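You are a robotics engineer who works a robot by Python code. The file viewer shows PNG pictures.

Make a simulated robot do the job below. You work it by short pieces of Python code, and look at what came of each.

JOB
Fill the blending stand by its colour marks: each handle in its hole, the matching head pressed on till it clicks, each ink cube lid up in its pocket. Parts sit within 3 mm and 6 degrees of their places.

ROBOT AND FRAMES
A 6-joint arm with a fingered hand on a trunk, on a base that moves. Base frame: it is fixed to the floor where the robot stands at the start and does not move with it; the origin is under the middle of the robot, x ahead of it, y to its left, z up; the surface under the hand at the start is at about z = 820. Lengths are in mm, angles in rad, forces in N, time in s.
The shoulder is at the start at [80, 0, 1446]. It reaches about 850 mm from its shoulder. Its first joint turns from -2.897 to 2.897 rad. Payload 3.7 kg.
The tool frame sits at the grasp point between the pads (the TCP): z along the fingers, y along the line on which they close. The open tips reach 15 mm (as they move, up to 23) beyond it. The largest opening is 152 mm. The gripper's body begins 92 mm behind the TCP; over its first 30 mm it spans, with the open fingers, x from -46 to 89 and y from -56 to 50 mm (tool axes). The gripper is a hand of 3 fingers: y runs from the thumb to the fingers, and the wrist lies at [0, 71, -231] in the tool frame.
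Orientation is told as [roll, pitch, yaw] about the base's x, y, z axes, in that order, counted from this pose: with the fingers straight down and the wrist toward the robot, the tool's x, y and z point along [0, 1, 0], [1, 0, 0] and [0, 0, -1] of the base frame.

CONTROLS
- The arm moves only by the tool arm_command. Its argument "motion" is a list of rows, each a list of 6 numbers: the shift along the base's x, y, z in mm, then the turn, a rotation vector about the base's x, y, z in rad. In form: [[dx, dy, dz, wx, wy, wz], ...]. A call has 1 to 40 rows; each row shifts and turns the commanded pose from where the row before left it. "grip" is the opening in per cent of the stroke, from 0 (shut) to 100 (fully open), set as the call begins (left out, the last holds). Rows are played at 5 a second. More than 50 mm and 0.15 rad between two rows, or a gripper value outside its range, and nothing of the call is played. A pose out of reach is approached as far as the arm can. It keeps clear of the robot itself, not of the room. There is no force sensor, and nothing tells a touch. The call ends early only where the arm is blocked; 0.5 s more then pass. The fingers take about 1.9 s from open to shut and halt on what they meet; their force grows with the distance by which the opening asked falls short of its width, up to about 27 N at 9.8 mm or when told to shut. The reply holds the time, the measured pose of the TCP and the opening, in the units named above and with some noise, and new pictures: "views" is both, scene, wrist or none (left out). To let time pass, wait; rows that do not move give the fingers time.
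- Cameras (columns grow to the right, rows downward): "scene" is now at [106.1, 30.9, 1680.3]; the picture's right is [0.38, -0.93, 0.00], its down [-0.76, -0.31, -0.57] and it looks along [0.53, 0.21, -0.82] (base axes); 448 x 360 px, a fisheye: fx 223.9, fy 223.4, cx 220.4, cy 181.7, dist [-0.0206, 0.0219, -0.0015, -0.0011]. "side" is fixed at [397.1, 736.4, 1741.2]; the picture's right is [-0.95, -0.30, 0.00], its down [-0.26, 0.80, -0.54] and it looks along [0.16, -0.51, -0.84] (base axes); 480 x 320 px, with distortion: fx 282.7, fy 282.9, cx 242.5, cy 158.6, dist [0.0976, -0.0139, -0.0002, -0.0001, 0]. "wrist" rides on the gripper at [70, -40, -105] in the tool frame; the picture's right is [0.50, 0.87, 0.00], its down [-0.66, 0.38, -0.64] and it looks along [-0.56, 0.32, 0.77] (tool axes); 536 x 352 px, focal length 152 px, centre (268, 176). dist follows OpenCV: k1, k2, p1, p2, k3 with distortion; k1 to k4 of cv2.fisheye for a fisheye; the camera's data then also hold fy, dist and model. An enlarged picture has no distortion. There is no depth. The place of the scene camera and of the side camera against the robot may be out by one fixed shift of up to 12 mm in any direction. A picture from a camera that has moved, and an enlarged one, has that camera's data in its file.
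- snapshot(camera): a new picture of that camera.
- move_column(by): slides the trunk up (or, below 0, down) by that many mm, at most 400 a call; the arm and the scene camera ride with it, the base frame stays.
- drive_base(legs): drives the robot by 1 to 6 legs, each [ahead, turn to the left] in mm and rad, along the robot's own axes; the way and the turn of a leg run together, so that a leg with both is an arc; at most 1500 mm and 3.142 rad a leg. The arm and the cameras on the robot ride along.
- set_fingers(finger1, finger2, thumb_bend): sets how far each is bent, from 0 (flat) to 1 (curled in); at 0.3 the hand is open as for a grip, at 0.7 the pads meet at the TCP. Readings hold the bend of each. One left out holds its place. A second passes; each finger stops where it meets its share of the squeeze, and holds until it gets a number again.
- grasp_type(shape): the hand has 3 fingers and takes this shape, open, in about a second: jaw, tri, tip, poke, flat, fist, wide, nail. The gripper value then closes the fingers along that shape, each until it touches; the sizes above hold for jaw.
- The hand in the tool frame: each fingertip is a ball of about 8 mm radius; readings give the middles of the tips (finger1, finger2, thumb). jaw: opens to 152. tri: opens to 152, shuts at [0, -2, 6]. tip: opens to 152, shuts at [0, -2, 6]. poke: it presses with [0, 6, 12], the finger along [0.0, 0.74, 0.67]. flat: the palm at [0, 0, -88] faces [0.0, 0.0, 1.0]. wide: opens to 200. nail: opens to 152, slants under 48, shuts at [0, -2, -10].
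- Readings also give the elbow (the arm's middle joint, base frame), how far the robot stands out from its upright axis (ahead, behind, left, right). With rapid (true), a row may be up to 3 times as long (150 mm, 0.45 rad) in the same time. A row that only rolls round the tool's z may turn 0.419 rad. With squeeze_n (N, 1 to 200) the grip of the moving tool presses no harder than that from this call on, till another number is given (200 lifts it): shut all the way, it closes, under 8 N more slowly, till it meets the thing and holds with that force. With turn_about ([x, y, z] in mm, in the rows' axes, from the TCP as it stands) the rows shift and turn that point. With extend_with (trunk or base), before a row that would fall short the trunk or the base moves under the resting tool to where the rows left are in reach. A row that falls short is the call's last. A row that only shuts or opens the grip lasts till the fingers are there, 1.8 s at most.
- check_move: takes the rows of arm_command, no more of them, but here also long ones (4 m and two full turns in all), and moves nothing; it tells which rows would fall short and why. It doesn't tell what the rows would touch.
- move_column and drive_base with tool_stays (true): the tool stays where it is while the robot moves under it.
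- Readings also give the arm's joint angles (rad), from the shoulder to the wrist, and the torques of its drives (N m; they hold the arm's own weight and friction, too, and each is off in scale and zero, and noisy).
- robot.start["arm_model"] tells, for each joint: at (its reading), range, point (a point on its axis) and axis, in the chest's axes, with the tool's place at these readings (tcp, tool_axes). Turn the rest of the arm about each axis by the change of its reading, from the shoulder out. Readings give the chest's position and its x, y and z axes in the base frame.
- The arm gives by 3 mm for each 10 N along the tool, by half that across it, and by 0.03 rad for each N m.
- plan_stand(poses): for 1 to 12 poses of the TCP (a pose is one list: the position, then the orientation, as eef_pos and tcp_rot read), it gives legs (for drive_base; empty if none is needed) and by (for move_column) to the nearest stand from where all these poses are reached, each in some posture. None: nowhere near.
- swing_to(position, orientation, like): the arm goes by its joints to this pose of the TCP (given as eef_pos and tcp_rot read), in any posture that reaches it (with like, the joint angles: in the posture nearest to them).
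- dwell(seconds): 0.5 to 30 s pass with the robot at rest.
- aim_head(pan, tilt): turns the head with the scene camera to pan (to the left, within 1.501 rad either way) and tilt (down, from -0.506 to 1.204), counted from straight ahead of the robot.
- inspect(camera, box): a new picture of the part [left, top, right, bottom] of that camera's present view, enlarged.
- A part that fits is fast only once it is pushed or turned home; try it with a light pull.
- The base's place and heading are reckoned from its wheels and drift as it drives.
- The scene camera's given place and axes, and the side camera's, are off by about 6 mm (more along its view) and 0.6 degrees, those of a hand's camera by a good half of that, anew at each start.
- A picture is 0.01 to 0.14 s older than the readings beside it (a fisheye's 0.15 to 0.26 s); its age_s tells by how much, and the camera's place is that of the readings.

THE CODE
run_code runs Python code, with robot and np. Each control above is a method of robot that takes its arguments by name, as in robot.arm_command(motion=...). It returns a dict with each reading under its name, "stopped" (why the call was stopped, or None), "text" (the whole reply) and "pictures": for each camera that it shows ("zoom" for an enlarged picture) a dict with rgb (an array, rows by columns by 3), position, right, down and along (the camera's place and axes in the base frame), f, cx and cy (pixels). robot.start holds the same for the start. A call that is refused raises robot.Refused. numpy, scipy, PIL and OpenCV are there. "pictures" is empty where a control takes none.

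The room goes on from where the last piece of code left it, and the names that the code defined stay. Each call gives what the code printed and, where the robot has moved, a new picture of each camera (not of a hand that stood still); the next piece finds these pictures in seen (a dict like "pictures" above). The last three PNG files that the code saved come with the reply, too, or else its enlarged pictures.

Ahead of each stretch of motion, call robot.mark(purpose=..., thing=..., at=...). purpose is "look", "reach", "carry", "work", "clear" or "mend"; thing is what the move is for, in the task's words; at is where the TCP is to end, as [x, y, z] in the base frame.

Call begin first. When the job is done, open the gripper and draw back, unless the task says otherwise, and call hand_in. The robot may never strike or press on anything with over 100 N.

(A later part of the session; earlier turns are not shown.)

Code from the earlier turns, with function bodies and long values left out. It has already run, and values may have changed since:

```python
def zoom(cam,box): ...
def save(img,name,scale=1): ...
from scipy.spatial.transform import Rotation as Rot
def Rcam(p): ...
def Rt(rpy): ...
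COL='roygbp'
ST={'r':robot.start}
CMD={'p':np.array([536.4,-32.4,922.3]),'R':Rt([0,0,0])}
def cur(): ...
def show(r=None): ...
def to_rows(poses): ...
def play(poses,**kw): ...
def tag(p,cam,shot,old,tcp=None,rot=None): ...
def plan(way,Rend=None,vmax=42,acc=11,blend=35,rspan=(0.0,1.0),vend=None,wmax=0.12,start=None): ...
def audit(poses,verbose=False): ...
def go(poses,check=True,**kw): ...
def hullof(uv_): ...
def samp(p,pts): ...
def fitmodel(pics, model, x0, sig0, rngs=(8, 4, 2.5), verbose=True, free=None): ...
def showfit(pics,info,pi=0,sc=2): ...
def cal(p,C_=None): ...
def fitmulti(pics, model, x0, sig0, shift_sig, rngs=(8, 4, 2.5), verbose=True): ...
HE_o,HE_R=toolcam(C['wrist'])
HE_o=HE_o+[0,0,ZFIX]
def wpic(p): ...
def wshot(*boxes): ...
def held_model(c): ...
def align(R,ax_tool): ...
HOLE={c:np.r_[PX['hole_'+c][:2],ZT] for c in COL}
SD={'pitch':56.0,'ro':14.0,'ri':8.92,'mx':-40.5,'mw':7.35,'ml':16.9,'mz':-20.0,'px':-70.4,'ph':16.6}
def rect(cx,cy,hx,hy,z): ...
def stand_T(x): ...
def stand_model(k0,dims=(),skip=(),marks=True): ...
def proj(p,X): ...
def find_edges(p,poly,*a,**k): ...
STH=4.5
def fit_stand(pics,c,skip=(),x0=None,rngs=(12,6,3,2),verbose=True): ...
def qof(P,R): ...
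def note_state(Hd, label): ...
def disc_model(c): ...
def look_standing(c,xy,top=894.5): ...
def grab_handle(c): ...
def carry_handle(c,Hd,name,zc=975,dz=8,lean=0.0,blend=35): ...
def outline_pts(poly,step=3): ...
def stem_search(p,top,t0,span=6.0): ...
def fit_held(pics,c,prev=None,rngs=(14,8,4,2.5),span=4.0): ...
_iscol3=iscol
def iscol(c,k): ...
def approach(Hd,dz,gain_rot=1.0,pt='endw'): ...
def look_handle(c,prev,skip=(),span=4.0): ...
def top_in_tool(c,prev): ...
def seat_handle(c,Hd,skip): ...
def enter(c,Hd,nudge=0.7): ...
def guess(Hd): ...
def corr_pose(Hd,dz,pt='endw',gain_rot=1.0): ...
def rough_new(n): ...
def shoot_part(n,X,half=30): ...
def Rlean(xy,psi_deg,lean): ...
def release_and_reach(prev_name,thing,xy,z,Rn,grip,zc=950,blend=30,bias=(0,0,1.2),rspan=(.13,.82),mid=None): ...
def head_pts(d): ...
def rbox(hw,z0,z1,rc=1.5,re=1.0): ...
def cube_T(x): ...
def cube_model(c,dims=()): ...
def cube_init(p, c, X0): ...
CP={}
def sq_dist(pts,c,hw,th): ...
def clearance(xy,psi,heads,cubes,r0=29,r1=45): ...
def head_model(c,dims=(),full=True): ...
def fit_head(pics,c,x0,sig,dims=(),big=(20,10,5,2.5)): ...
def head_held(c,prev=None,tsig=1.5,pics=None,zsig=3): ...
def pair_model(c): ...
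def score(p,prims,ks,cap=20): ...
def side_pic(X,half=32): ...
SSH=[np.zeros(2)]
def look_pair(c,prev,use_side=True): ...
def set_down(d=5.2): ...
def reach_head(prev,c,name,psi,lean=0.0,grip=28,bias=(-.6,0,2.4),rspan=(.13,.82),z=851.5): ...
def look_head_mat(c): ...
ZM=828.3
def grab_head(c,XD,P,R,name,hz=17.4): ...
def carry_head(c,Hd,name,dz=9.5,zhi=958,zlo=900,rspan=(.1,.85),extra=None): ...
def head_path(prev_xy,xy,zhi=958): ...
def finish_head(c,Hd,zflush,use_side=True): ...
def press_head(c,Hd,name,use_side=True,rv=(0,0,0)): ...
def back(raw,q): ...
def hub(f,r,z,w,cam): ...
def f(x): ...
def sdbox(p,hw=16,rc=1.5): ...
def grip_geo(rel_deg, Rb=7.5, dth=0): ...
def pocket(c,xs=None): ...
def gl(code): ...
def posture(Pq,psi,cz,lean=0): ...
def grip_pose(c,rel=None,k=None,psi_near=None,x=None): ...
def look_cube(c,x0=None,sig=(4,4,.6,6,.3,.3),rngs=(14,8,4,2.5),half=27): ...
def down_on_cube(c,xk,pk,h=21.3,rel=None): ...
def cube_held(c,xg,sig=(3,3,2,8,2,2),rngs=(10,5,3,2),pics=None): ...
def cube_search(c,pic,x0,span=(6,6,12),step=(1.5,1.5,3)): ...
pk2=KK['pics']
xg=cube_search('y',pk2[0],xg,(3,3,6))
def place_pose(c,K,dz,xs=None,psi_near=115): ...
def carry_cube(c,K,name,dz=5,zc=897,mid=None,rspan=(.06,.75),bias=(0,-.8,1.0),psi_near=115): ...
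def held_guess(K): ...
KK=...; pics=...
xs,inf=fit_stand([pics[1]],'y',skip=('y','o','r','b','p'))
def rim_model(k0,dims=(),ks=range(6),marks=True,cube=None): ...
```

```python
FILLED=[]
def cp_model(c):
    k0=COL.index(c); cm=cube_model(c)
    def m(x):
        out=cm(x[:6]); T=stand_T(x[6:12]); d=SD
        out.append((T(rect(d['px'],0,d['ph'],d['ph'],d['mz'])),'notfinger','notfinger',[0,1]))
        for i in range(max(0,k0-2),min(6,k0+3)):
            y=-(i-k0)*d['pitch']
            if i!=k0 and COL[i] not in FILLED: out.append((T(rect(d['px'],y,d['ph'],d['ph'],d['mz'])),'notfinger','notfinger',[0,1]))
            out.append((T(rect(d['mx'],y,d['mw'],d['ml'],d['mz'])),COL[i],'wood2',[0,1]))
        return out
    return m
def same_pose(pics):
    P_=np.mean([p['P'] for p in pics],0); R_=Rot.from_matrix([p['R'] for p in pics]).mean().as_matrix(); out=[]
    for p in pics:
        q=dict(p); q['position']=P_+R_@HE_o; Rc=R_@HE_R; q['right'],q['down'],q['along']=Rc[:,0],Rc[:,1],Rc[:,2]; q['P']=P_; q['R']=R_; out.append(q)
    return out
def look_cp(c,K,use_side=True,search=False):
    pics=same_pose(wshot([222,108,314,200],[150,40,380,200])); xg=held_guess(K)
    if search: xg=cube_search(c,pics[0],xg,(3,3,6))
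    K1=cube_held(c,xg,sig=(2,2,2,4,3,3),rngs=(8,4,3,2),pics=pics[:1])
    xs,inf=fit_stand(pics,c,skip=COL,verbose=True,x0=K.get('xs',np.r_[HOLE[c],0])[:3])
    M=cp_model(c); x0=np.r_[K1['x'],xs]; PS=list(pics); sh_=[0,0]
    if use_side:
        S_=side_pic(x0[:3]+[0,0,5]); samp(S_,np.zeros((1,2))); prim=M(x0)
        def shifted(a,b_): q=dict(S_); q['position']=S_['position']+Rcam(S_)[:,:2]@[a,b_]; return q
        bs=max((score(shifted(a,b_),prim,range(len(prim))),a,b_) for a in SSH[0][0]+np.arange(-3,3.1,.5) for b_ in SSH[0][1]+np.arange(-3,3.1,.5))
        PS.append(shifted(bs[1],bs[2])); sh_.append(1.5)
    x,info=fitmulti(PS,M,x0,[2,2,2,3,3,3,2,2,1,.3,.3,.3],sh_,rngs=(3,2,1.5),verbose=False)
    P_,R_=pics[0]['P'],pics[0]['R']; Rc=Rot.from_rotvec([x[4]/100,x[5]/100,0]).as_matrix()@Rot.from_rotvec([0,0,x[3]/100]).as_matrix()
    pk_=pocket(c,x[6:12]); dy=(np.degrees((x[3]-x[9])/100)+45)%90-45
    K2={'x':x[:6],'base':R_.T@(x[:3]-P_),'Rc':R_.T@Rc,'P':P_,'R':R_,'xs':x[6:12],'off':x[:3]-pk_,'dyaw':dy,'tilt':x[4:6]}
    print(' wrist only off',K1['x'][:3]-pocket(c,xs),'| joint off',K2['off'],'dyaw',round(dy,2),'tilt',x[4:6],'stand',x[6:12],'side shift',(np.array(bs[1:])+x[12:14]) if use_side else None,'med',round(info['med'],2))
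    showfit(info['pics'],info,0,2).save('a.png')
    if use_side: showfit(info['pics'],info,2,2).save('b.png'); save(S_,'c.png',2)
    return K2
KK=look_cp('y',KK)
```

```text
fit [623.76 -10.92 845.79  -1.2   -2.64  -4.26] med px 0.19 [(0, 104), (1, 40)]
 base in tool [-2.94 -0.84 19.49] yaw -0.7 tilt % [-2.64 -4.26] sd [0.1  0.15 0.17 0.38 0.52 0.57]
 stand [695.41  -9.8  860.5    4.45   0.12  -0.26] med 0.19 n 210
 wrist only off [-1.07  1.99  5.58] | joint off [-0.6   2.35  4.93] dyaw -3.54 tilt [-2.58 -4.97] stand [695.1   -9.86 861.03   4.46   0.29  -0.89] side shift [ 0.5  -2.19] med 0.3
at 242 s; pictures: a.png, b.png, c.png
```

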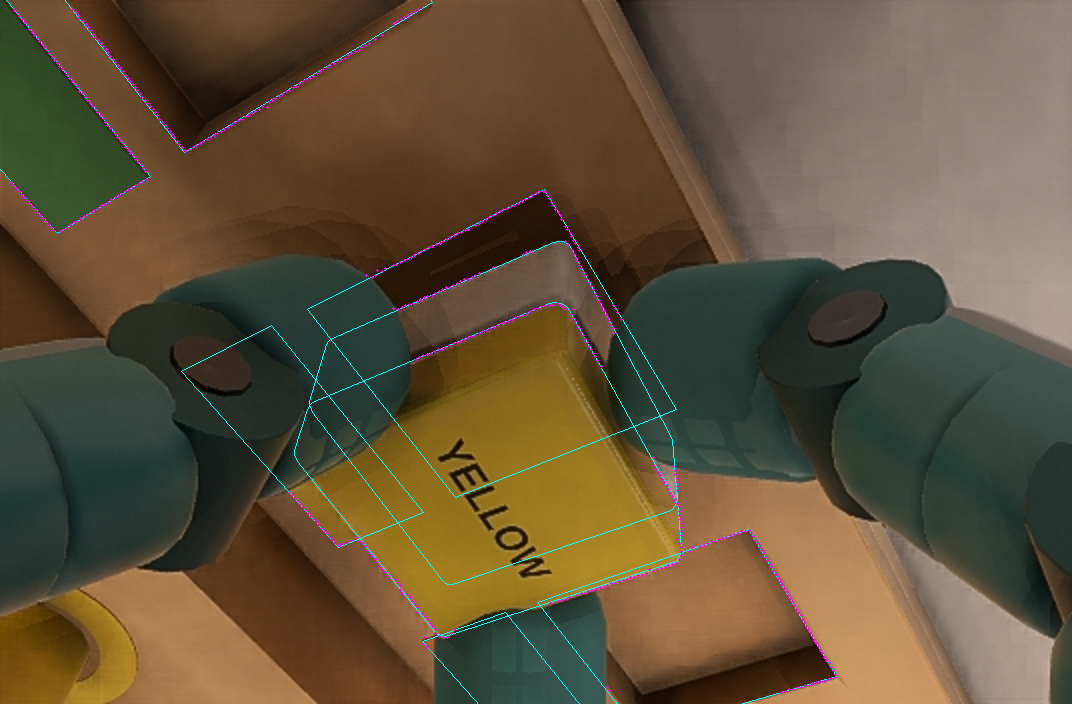

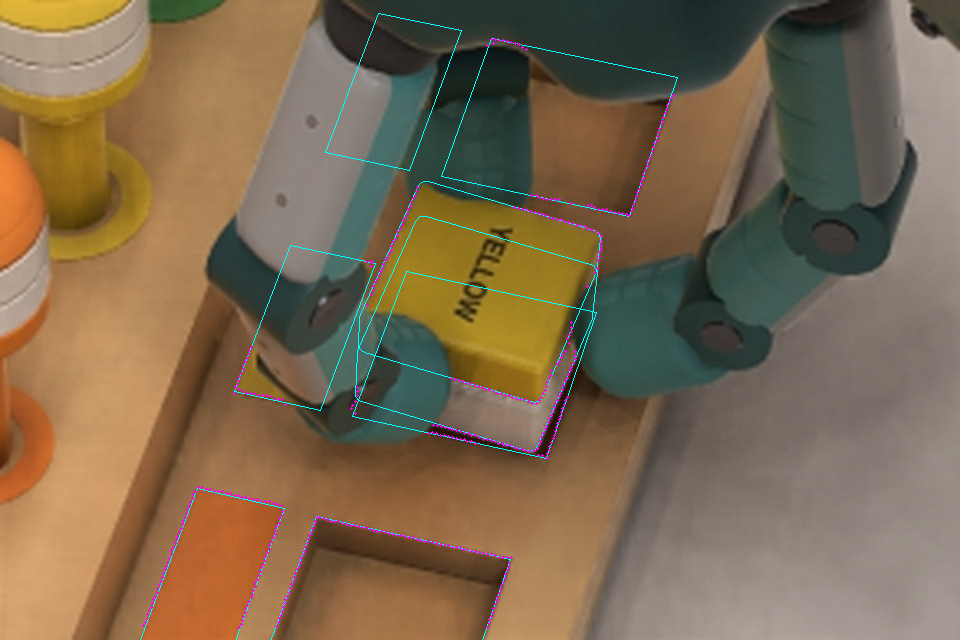

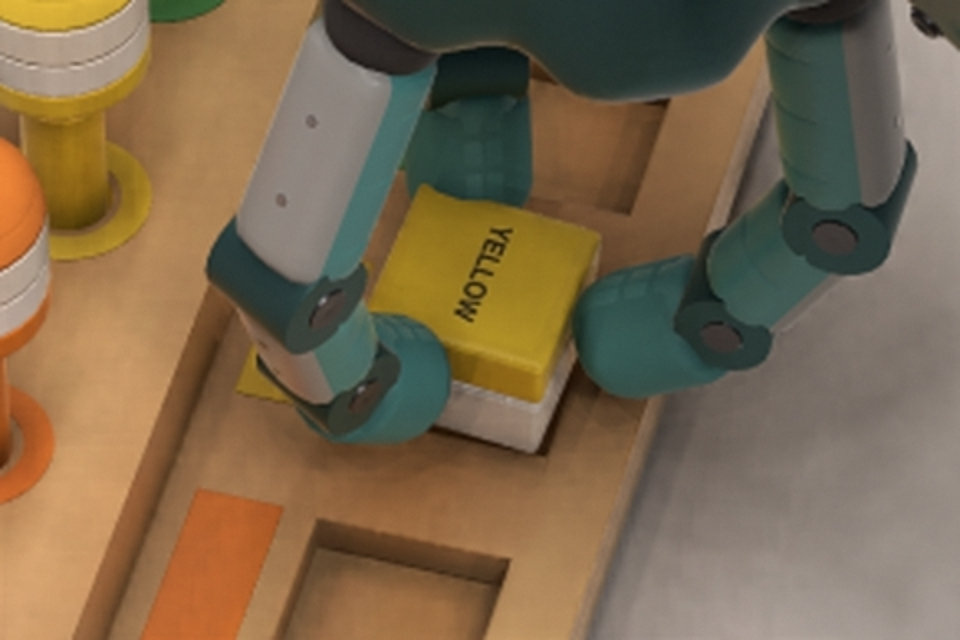

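```python
def cube_step(K,dz,gain=.8,grot=1.0,n=3):
    Q=Rot.from_rotvec([0,0,-np.radians(K['dyaw'])*grot]).as_matrix()@Rot.from_rotvec(np.r_[-K['tilt']/100*grot,0]).as_matrix()
    arm=K['x'][:3]-K['P']; d=np.r_[-K['off'][:2]*gain,dz-K['off'][2]]; p0,Rs=CMD['p'].copy(),CMD['R']; rv=Rot.from_matrix(Q).as_rotvec()
    fr={1:[(1,1)],2:[(.75,.5),(1,1)],3:[(.5,.25),(.95,.7),(1,1)]}[n]; ps=[]
    for a,b in fr:
        Qa=Rot.from_rotvec(rv*a).as_matrix(); ps.append((p0+arm-Qa@arm+d*[a,a,b],Qa@Rs))
    play(ps); show()
cube_step(KK,2.0); SSH[0]=np.array([.5,-2.2]); KK=look_cp('y',KK)
```

```text
t 243.3 stopped None pos [620.  -12.8 861. ] rot [-0.053, 0.012, 2.192] gap 34.2 
 tips [[17.0, 10.4, 4.9], [-21.1, 12.1, 5.7], [-0.1, -23.3, 5.2]] 
 q [0.511, 0.494, 0.0, 1.506, -0.358, -1.379, -2.55] elbow [326.7, 121.4, 1013.6] chest [67.2, 170.9, 1298.1] 
 tq [0.42, 12.96, -1.48, 6.64, -0.5, 0.45, 0.15] | cmd-meas [ 2.2  -2.12  1.09] [-3. -1. -4.]
fit [624.12 -11.64 842.08   4.99   1.17   0.28] med px 0.15 [(0, 105), (1, 47)]
 base in tool [-2.98 -0.89 19.61] yaw 2.9 tilt % [1.17 0.28] sd [0.08 0.14 0.16 0.36 0.47 0.55]
 stand [694.8   -9.59 858.36   4.32   0.11  -0.26] med 0.19 n 225
 wrist only off [-0.1   0.98  4.01] | joint off [0.37 1.38 3.18] dyaw -0.04 tilt [1.26 0.02] stand [694.44  -9.67 858.93   4.43   0.35  -0.63] side shift [ 1.08 -0.59] med 0.29
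at 243 s; pictures: scene, wrist, side, a.png, b.png, c.png
```

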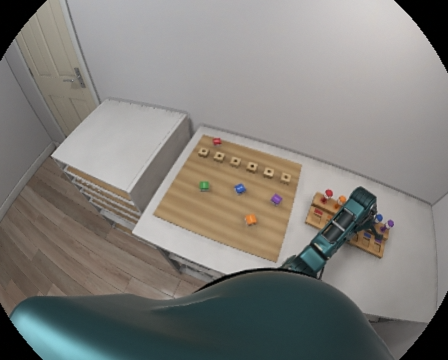

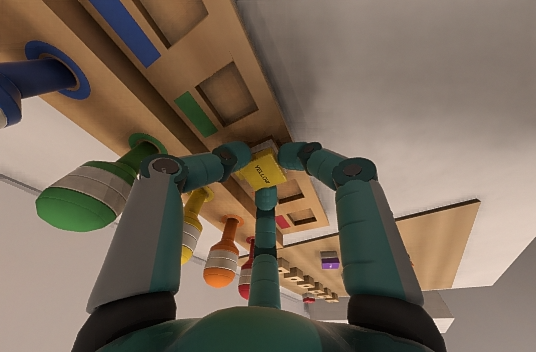

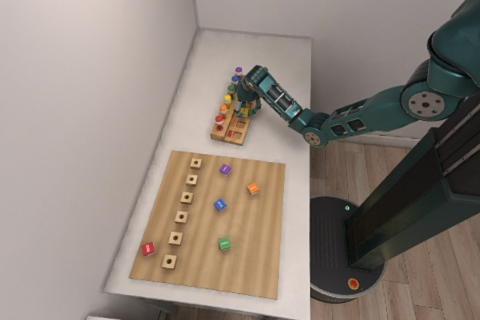

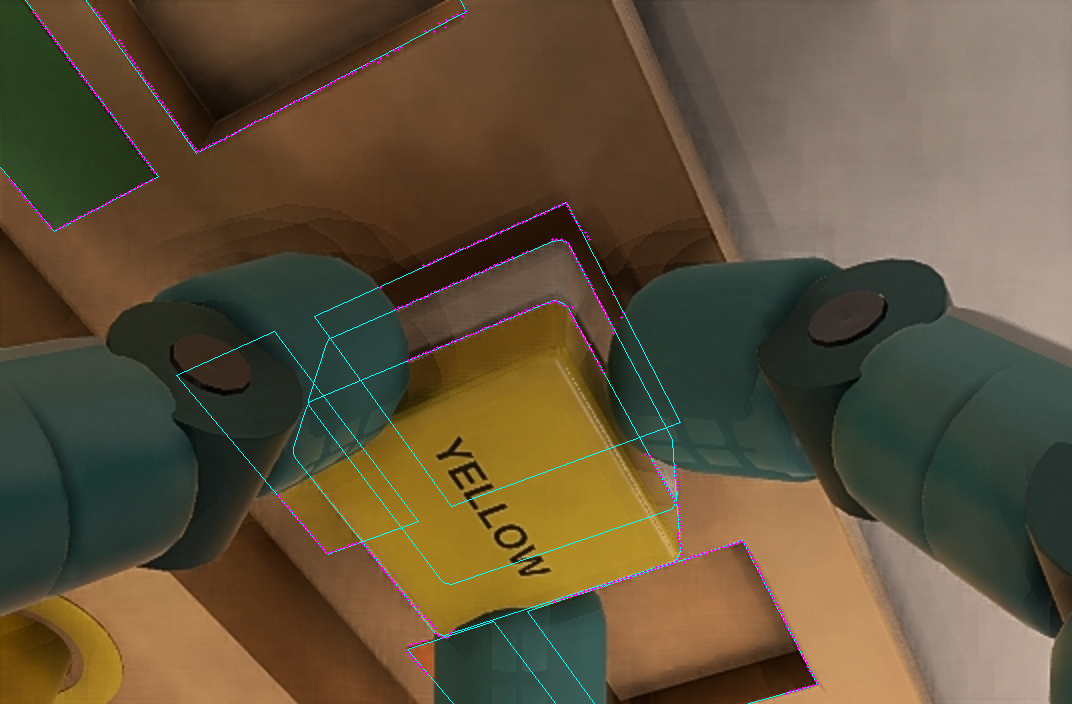

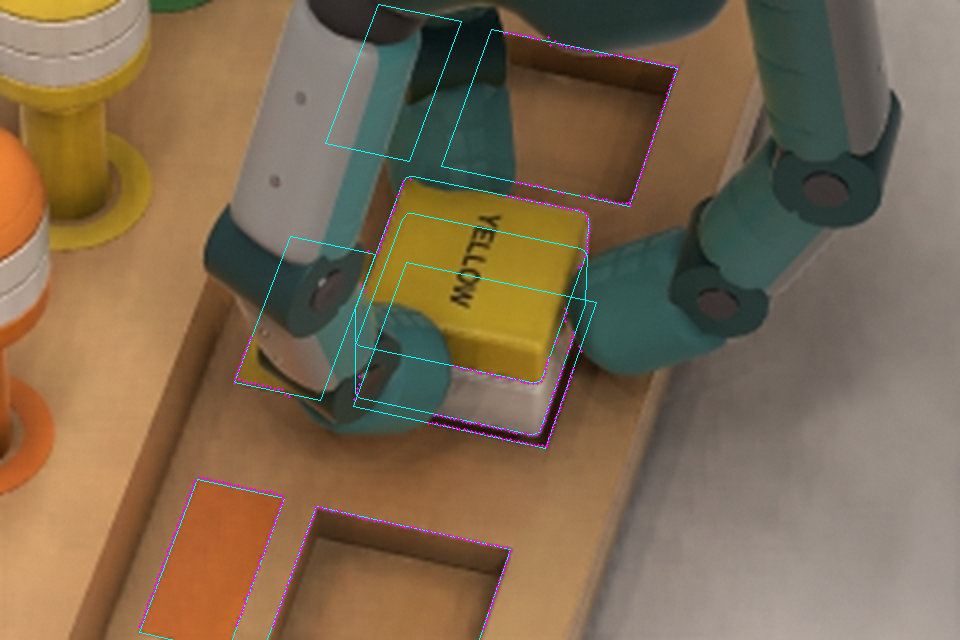

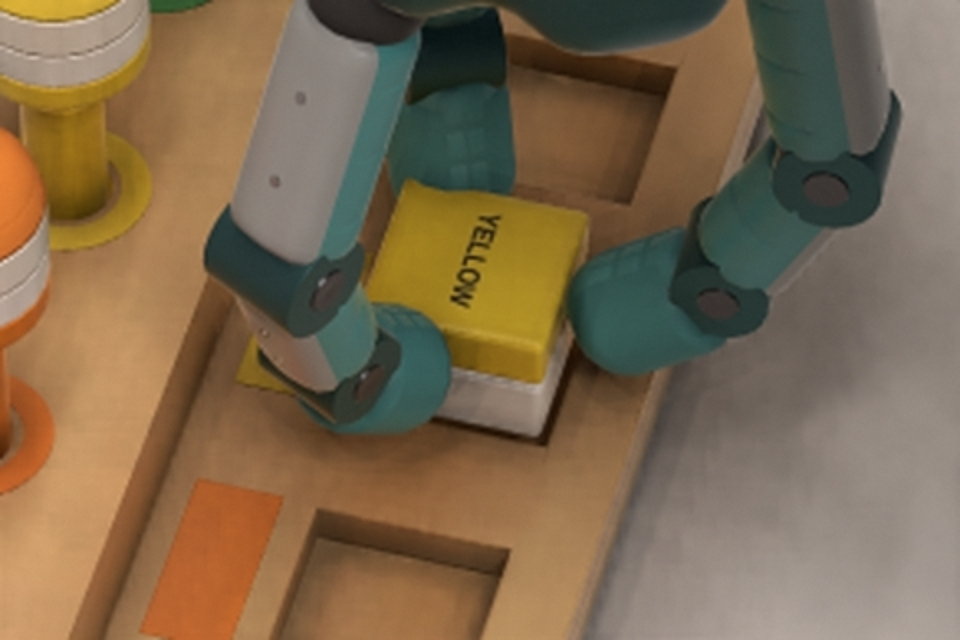

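```python
cube_step(KK,1.0,gain=.9,grot=0,n=2); SSH[0]=np.array([.8,-1.3]); KK=look_cp('y',KK)
```

```text
t 244.2 stopped None pos [620.  -13.9 859.9] rot [-0.057, 0.014, 2.189] gap 33.9 
 tips [[17.0, 10.4, 4.9], [-21.1, 12.1, 5.7], [-0.1, -23.3, 5.2]] 
 q [0.515, 0.492, 0.0, 1.501, -0.358, -1.37, -2.55] elbow [327.0, 121.8, 1015.1] chest [67.1, 171.0, 1298.1] 
 tq [0.52, 13.08, -1.51, 6.53, -0.47, 0.38, 0.09] | cmd-meas [ 1.86 -2.27  0.02] [-4.  4. -1.]
fit [624.01 -12.84 841.08   5.12   1.34   1.16] med px 0.17 [(0, 103), (1, 47)]
 base in tool [-2.77 -0.9  19.55] yaw 2.9 tilt % [1.34 1.16] sd [0.1  0.13 0.16 0.38 0.48 0.61]
 stand [695.22  -9.32 859.9    4.16   0.05  -0.24] med 0.18 n 240
 wrist only off [-0.62 -0.58  1.44] | joint off [-0.06 -0.15  0.68] dyaw 0.15 tilt [1.52 0.42] stand [694.83  -9.36 860.47   4.3    0.27  -0.77] side shift [ 0.58 -1.34] med 0.3
at 244 s; pictures: scene, wrist, side, a.png, b.png, c.png
```

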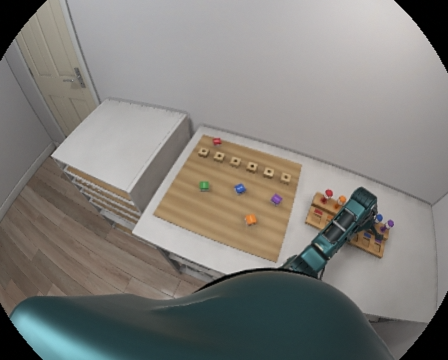

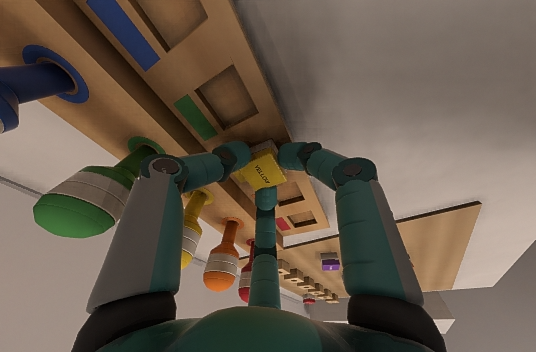

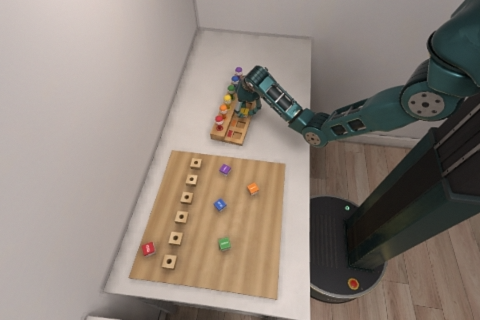

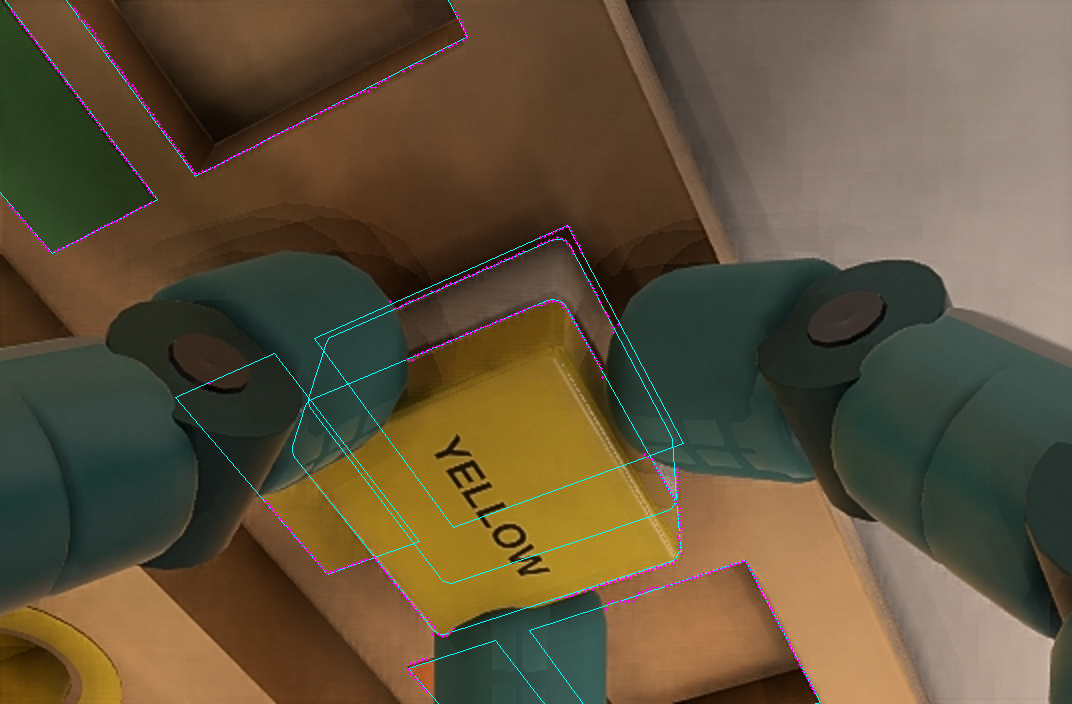

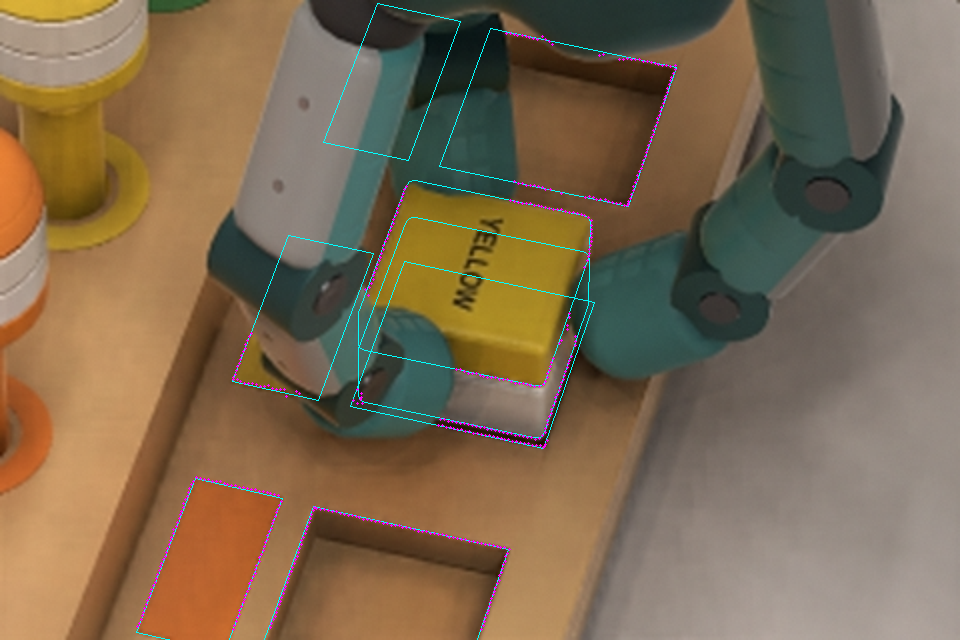

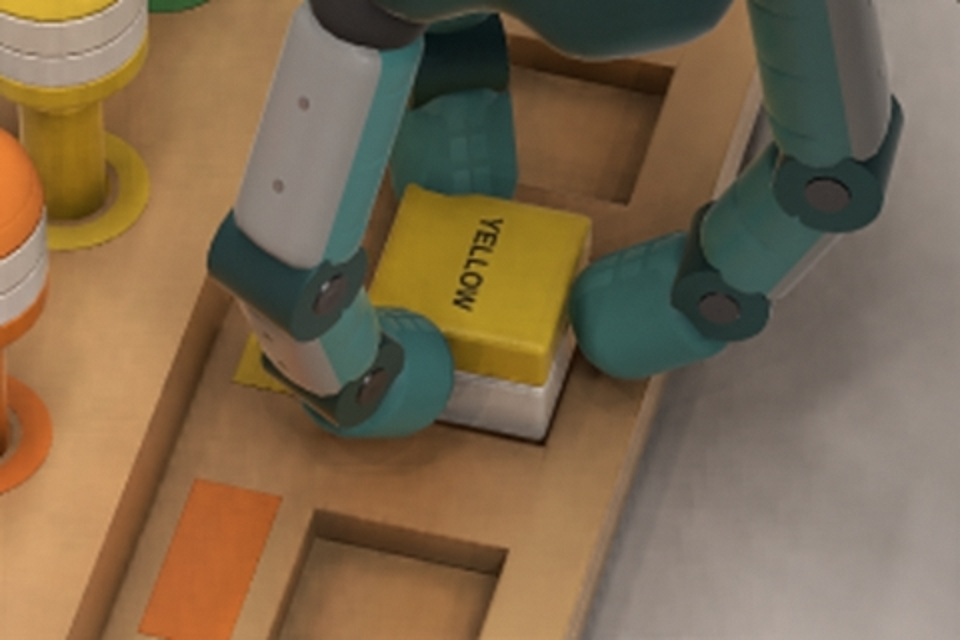

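```python
def cube_insert(K,dz=-5.0,dxy=(0,0)):
    p0=CMD['p'].copy(); d=dz-K['off'][2]
    play([(p0+[*dxy,d*b],CMD['R']) for b in (.3,.7,1)]); show()
cube_insert(KK); KK=look_cp('y',KK)
```

```text
t 245.3 stopped None pos [620.6 -13.9 853.5] rot [-0.057, 0.014, 2.189] gap 33.3 
 tips [[17.0, 10.4, 4.9], [-21.1, 12.1, 5.7], [-0.1, -23.3, 5.2]] 
 q [0.513, 0.487, 0.0, 1.485, -0.36, -1.349, -2.541] elbow [327.0, 121.1, 1011.9] chest [67.7, 170.7, 1297.7] 
 tq [0.58, 12.94, -1.37, 5.64, -0.44, 0.37, 0.1] | cmd-meas [ 1.26 -2.27  0.74] [-4.  4. -1.]
fit [624.   -12.29 834.2    5.03   2.18   0.7 ] med px 0.16 [(0, 97), (1, 9)]
 base in tool [-2.92 -0.76 19.76] yaw 2.9 tilt % [2.18 0.7 ] sd [0.18 0.43 0.35 0.39 1.13 0.76]
 stand [695.29  -9.4  859.95   4.26   0.13  -0.23] med 0.13 n 221
 wrist only off [-0.7   0.09 -5.48] | joint off [-0.39  0.61 -5.86] dyaw 0.37 tilt [3.31 0.18] stand [695.1   -9.37 860.15   4.28   0.19  -0.65] side shift [ 0.34 -1.27] med 0.29
at 245 s; pictures: scene, wrist, side, a.png, b.png, c.png
```

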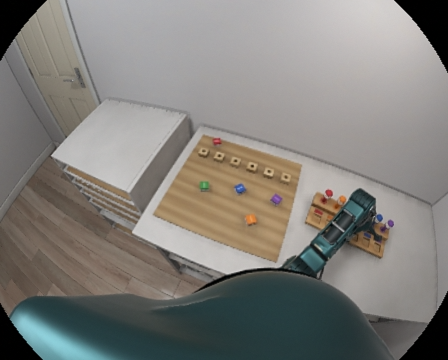

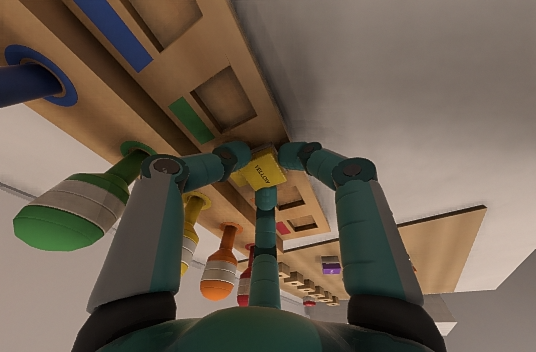

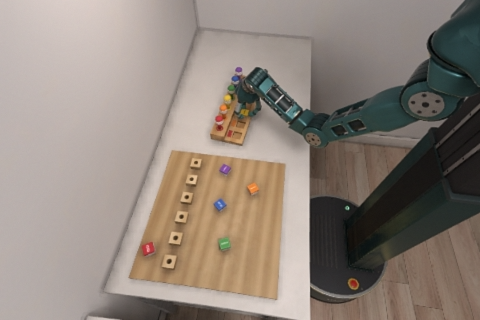

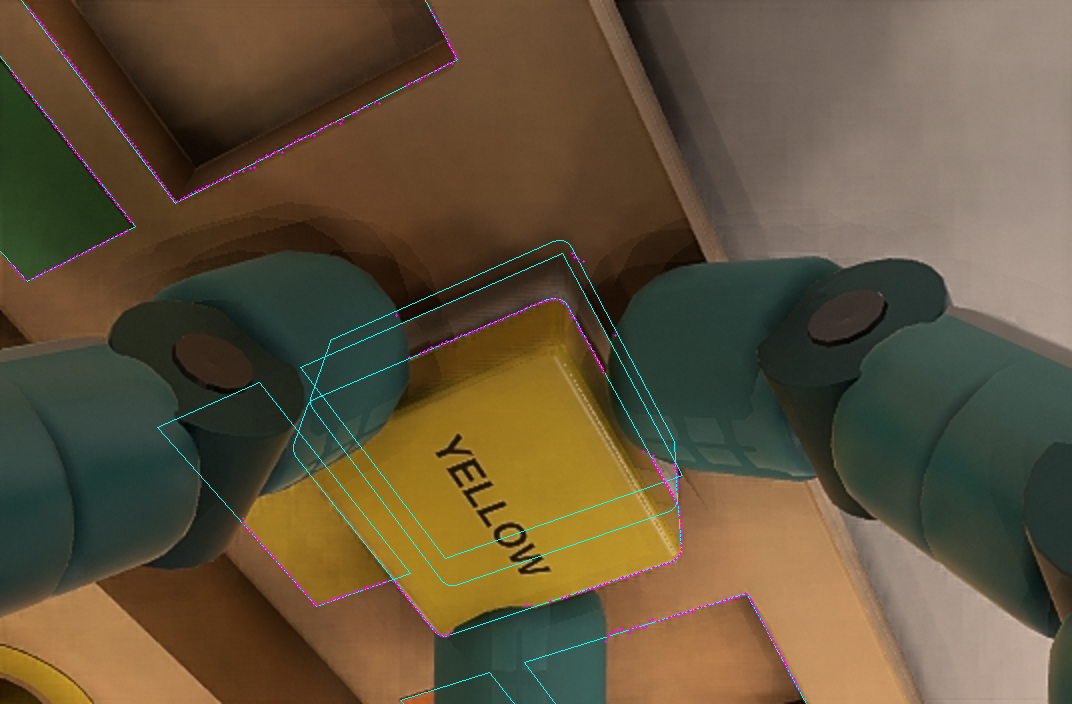

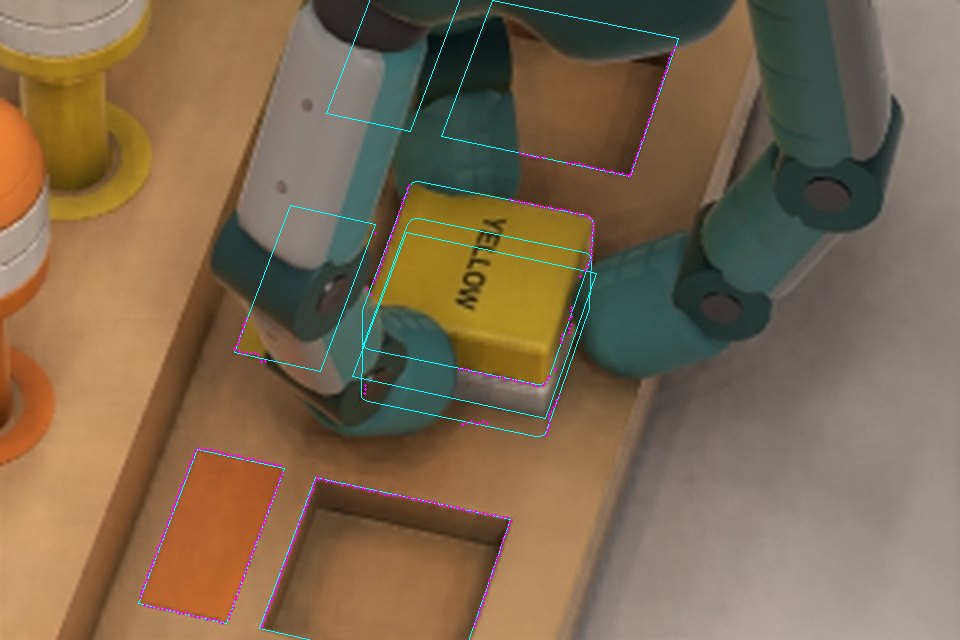

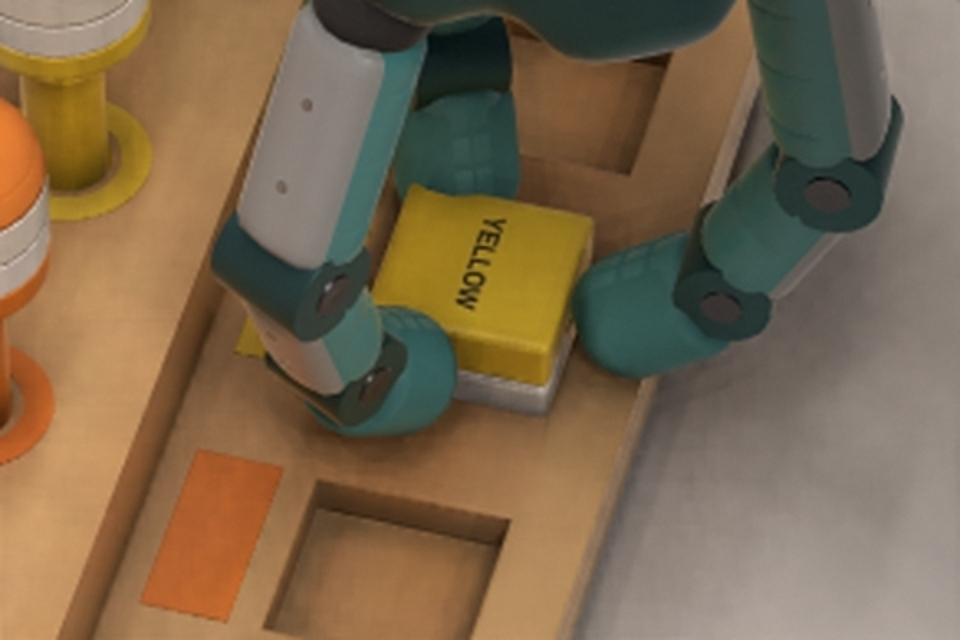

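```python
REL=111
def next_cube(prev,c,name,psi_near,grip=34,zc=897,mid=None,rspan=(.12,.85),hover=871):
    xy,psi,_=grip_pose(c,psi_near=psi_near); tgt=np.r_[xy,hover]; P0=CMD['p']; print('to',tgt,round(psi,1))
    way=[[P0[0],P0[1],zc]]+(mid or [])+[[xy[0],xy[1],zc+3],tgt]
    ps=plan(way,Rt([0,0,np.radians(psi)]),blend=[22]+[80]*len(mid or [])+[35],vend=6,acc=10,rspan=rspan)
    if not audit(ps): return None
    t=robot.check_move(motion=to_rows(ps))['text'].split('\n')[0]
    if 'every row is in reach' not in t: print('NOT PLAYED:',t); return None
    robot.mark(purpose='clear',thing=prev,at=[round(P0[0]),round(P0[1]),zc])
    play([(CMD['p'],CMD['R'])],grip=grip); print('opened to',ST['r']['finger_gap'])
    robot.mark(purpose='reach',thing=name,at=[round(xy[0]),round(xy[1]),850])
    r=play(ps); show(); return r
def stand_pic(name='b.png'):
    p=cal(tag(zoom('side',[200,62,280,150]),'side','side',False)); save(p,name,2); return p
if next_cube('yellow ink cube','g','green ink cube',146):
    FILLED.append('y'); xk,pk=look_cube('g'); stand_pic()
```

```text
to [520.36 521.03 871.  ] 145.3
rows 20 ik err 0.0 elbow min 1.27 q6 min -1.85 q7 -2.57 elbow z 993
opened to 52.0
t 251.3 stopped None pos [519.1 520.7 871.4] rot [-0.001, 0.001, 2.54] gap 51.6 
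 tips [[30.3, 17.3, 6.2], [-29.6, 16.9, 6.2], [0.5, -33.9, 6.2]] 
 q [-0.7, 0.641, 0.0, 1.276, -0.716, -1.775, -1.864] elbow [294.1, 363.2, 1047.5] chest [67.9, 170.8, 1297.7] 
 tq [0.63, 14.08, -1.4, 6.21, -0.69, 0.01, 0.0] | cmd-meas [ 1.26  0.33 -0.4 ] [-0.  1. -4.]
fit [520.04 521.29 828.66  60.27  -0.    -0.  ] med px 0.17 [(0, 51), (1, 68)]
 sd [0.05 0.22 0.53 0.3  0.29 0.3 ] yaw 34.5
at 251 s; pictures: scene, wrist, side, a.png, b.png
```

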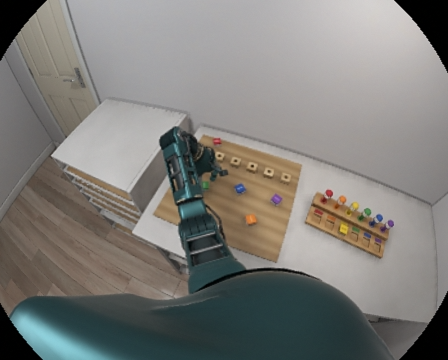

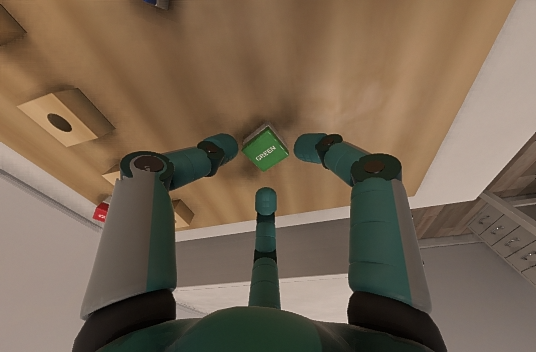

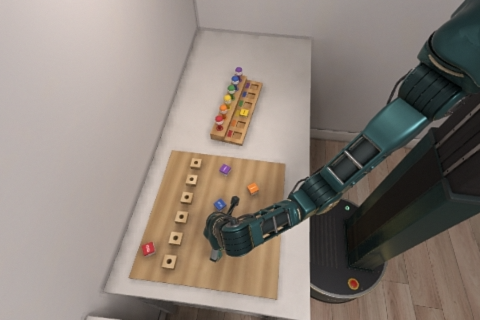

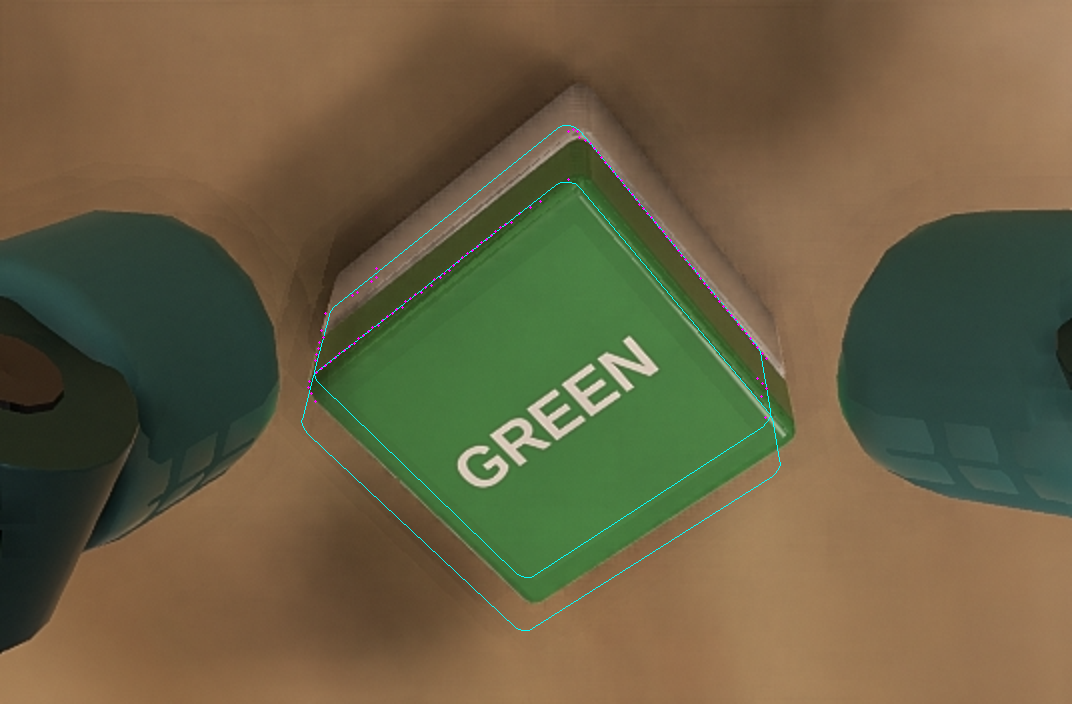

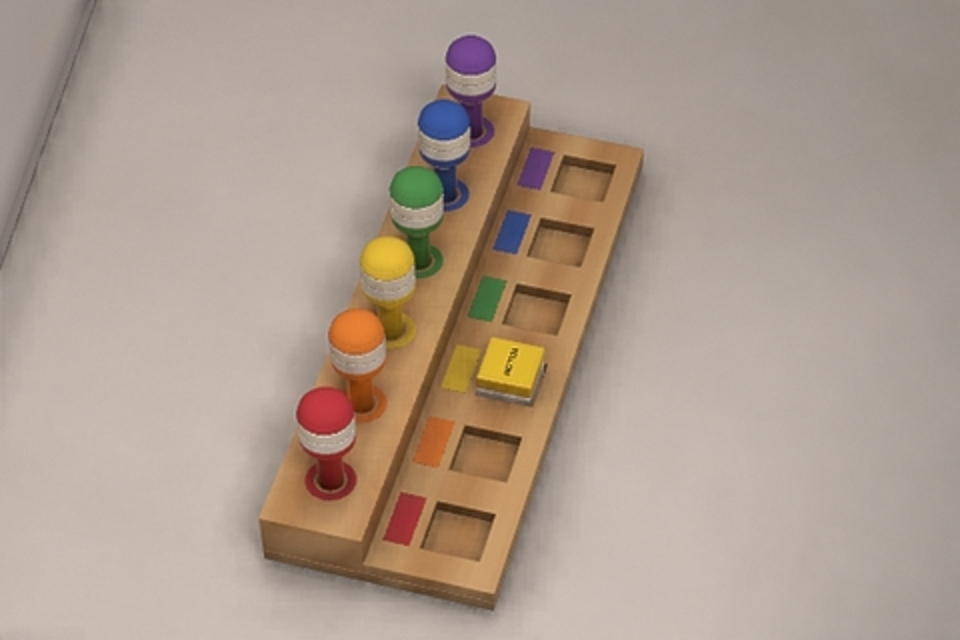

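```python
def look_cube(c,x0=None,sig=(3,3,.6,5,.3,.3),rngs=(7,4,2.5),half=27,p=None):
    x0=np.r_[CP[c][:2],ZM,CP[c][3],0,0] if x0 is None else x0
    p=p or shoot_part('K'+c,x0[:3]+[0,0,15],half); samp(p,np.zeros((1,2)))
    x0=cube_search(c,p,x0,(5,5,3),(1,1,3))
    x,info=fitmodel([p],cube_model(c),x0,sig,rngs=rngs); showfit([p],info,0,2).save('a.png'); print(' sd',info['sd'],'yaw',np.degrees(x[3]/100).round(1))
    return x,p
xk,pk=look_cube('g',p=pk)
def check_cube(c):
    X=pocket(c); S_=side_pic(X+[0,0,5]); save(S_,'b.png',2); return S_
check_cube('y'); save(zoom('scene',[330,215,360,243]),'c.png',2)
```

```text
fit [519.43 523.61 821.23  60.69   0.09  -0.5 ] med px 0.54 [(0, 193), (1, 58)]
 sd [0.06 0.12 0.18 0.3  0.29 0.29] yaw 34.8
at 251 s; pictures: a.png, b.png, c.png
```

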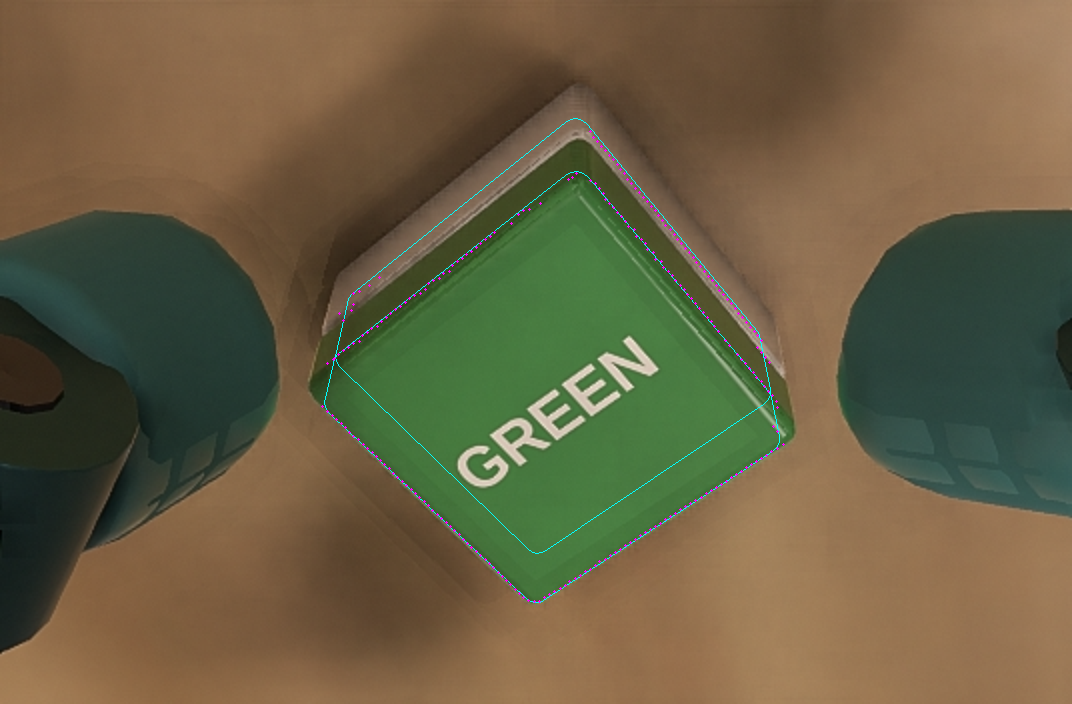

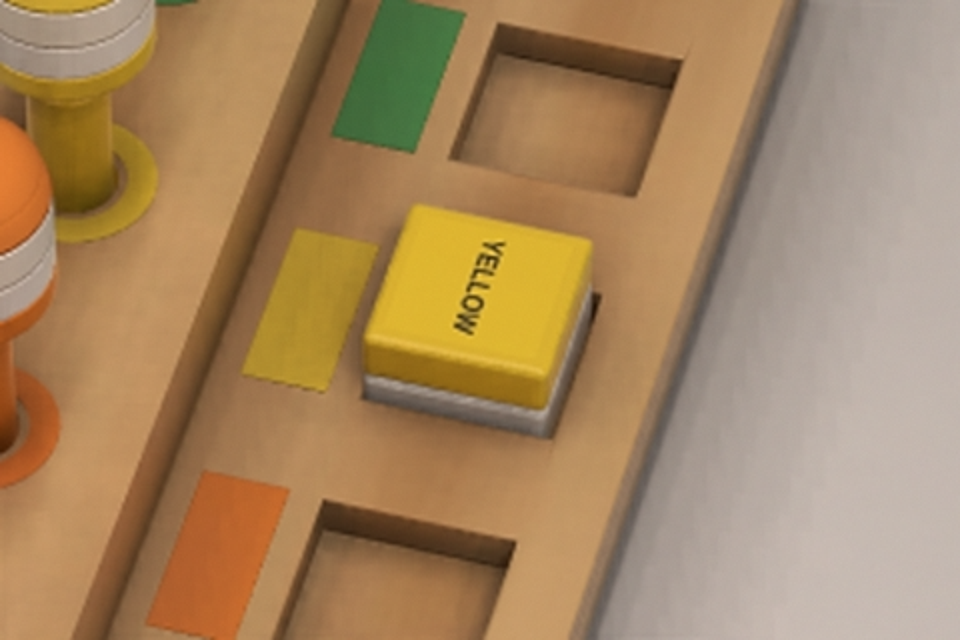

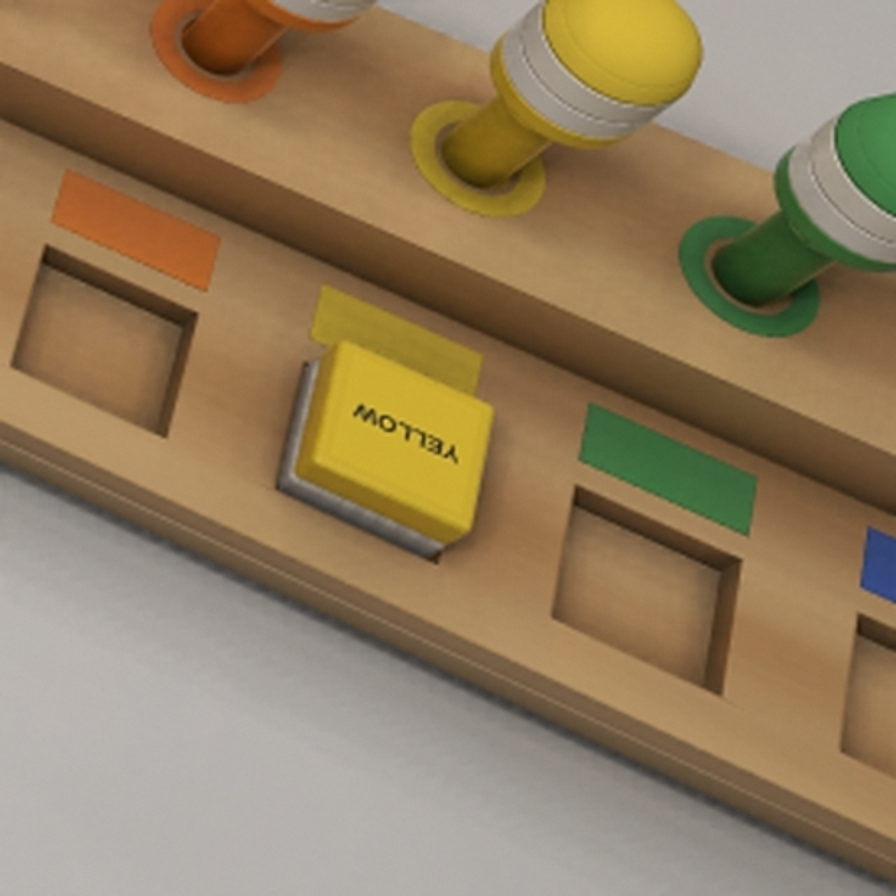

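```python
print(samp(pk,np.array([[450,255],[690,290],[450,215],[700,270],[900,380]])/2).round())
def iscol(c,k):
    if k=='notfinger': return ~_iscol3(c,'finger')
    if k=='g':
        c=np.asarray(c,float); return _iscol3(c,'g')|((c[...,1]>c[...,0]*.98)&(c[...,1]>c[...,2]*1.45))
    return _iscol3(c,k)
xk,pk=look_cube('g',p=pk)
```

```text
[[ 65.  72.  36.]
 [ 80.  82.  43.]
 [130. 106.  86.]
 [147. 129. 114.]
 [ 44.  67.  60.]]
fit [518.76 517.51 828.79  60.29  -0.16  -0.14] med px 0.18 [(0, 215), (1, 119)]
 sd [0.04 0.06 0.1  0.17 0.21 0.23] yaw 34.5
at 251 s; pictures: a.png
```

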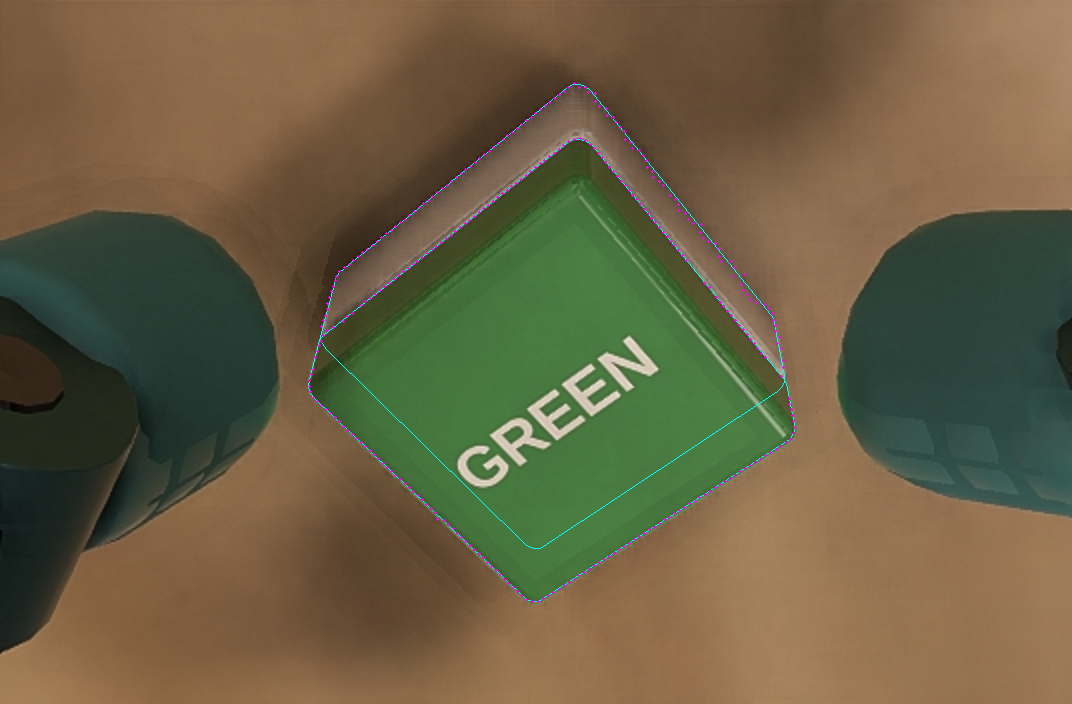

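```python
def down_on_cube(c,xk,pk,h=21.5,rel=None,lag=.6):
    psi0=np.degrees(np.arctan2(pk['R'][1,1],pk['R'][0,1]))
    xy,psi,yaw=grip_pose(c,rel=rel,psi_near=psi0,x=xk); z=(xk[2]+ZM)/2+h
    d=np.r_[xy,z]-pk['P']-(1-lag)*(CMD['p']-pk['P']); dpsi=np.radians((psi-psi0+180)%360-180); p0,Rs=CMD['p'].copy(),CMD['R']; print('step',d,'turn',np.degrees(dpsi).round(1))
    play([(p0+d*[a,a,b],Rot.from_rotvec([0,0,dpsi*a]).as_matrix()@Rs) for a,b in ((.5,.2),(.9,.55),(1,.87),(1,1))]); show()
    x,p=look_cube(c,x0=np.r_[xk[:4],0,0]); xy2,_,yaw=grip_pose(c,rel=rel,psi_near=psi0,x=x); e=p['P'][:2]-xy2; a=np.radians(yaw)
    print('TCP minus plan, cube frame',np.array([[np.cos(a),np.sin(a)],[-np.sin(a),np.cos(a)]])@e,'world',e,'height',round(p['P'][2]-x[2],1)); return x,p
xk,pk=down_on_cube('g',xk,pk)
```

```text
step [  1.12  -1.11 -20.93] turn 0.0
t 252.3 stopped None pos [520.2 521.1 849.3] rot [-0.001, 0.001, 2.538] gap 51.6 
 tips [[30.3, 17.3, 6.2], [-29.6, 16.9, 6.2], [0.5, -33.9, 6.2]] 
 q [-0.696, 0.628, 0.0, 1.218, -0.707, -1.723, -1.82] elbow [294.2, 359.7, 1043.5] chest [68.0, 170.8, 1297.7] 
 tq [0.28, 14.12, -1.34, 6.3, -0.75, 0.03, 0.1] | cmd-meas [ 1.28 -1.18  0.77] [-0.  1. -1.]
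fit [518.01 518.53 828.52  60.16   0.06  -0.08] med px 0.21 [(0, 179), (1, 110)]
 sd [0.05 0.07 0.1  0.23 0.23 0.24] yaw 34.5
TCP minus plan, cube frame [0.25 0.71] world [-0.2   0.72] height 21.8
at 252 s; pictures: scene, wrist, side, a.png
```

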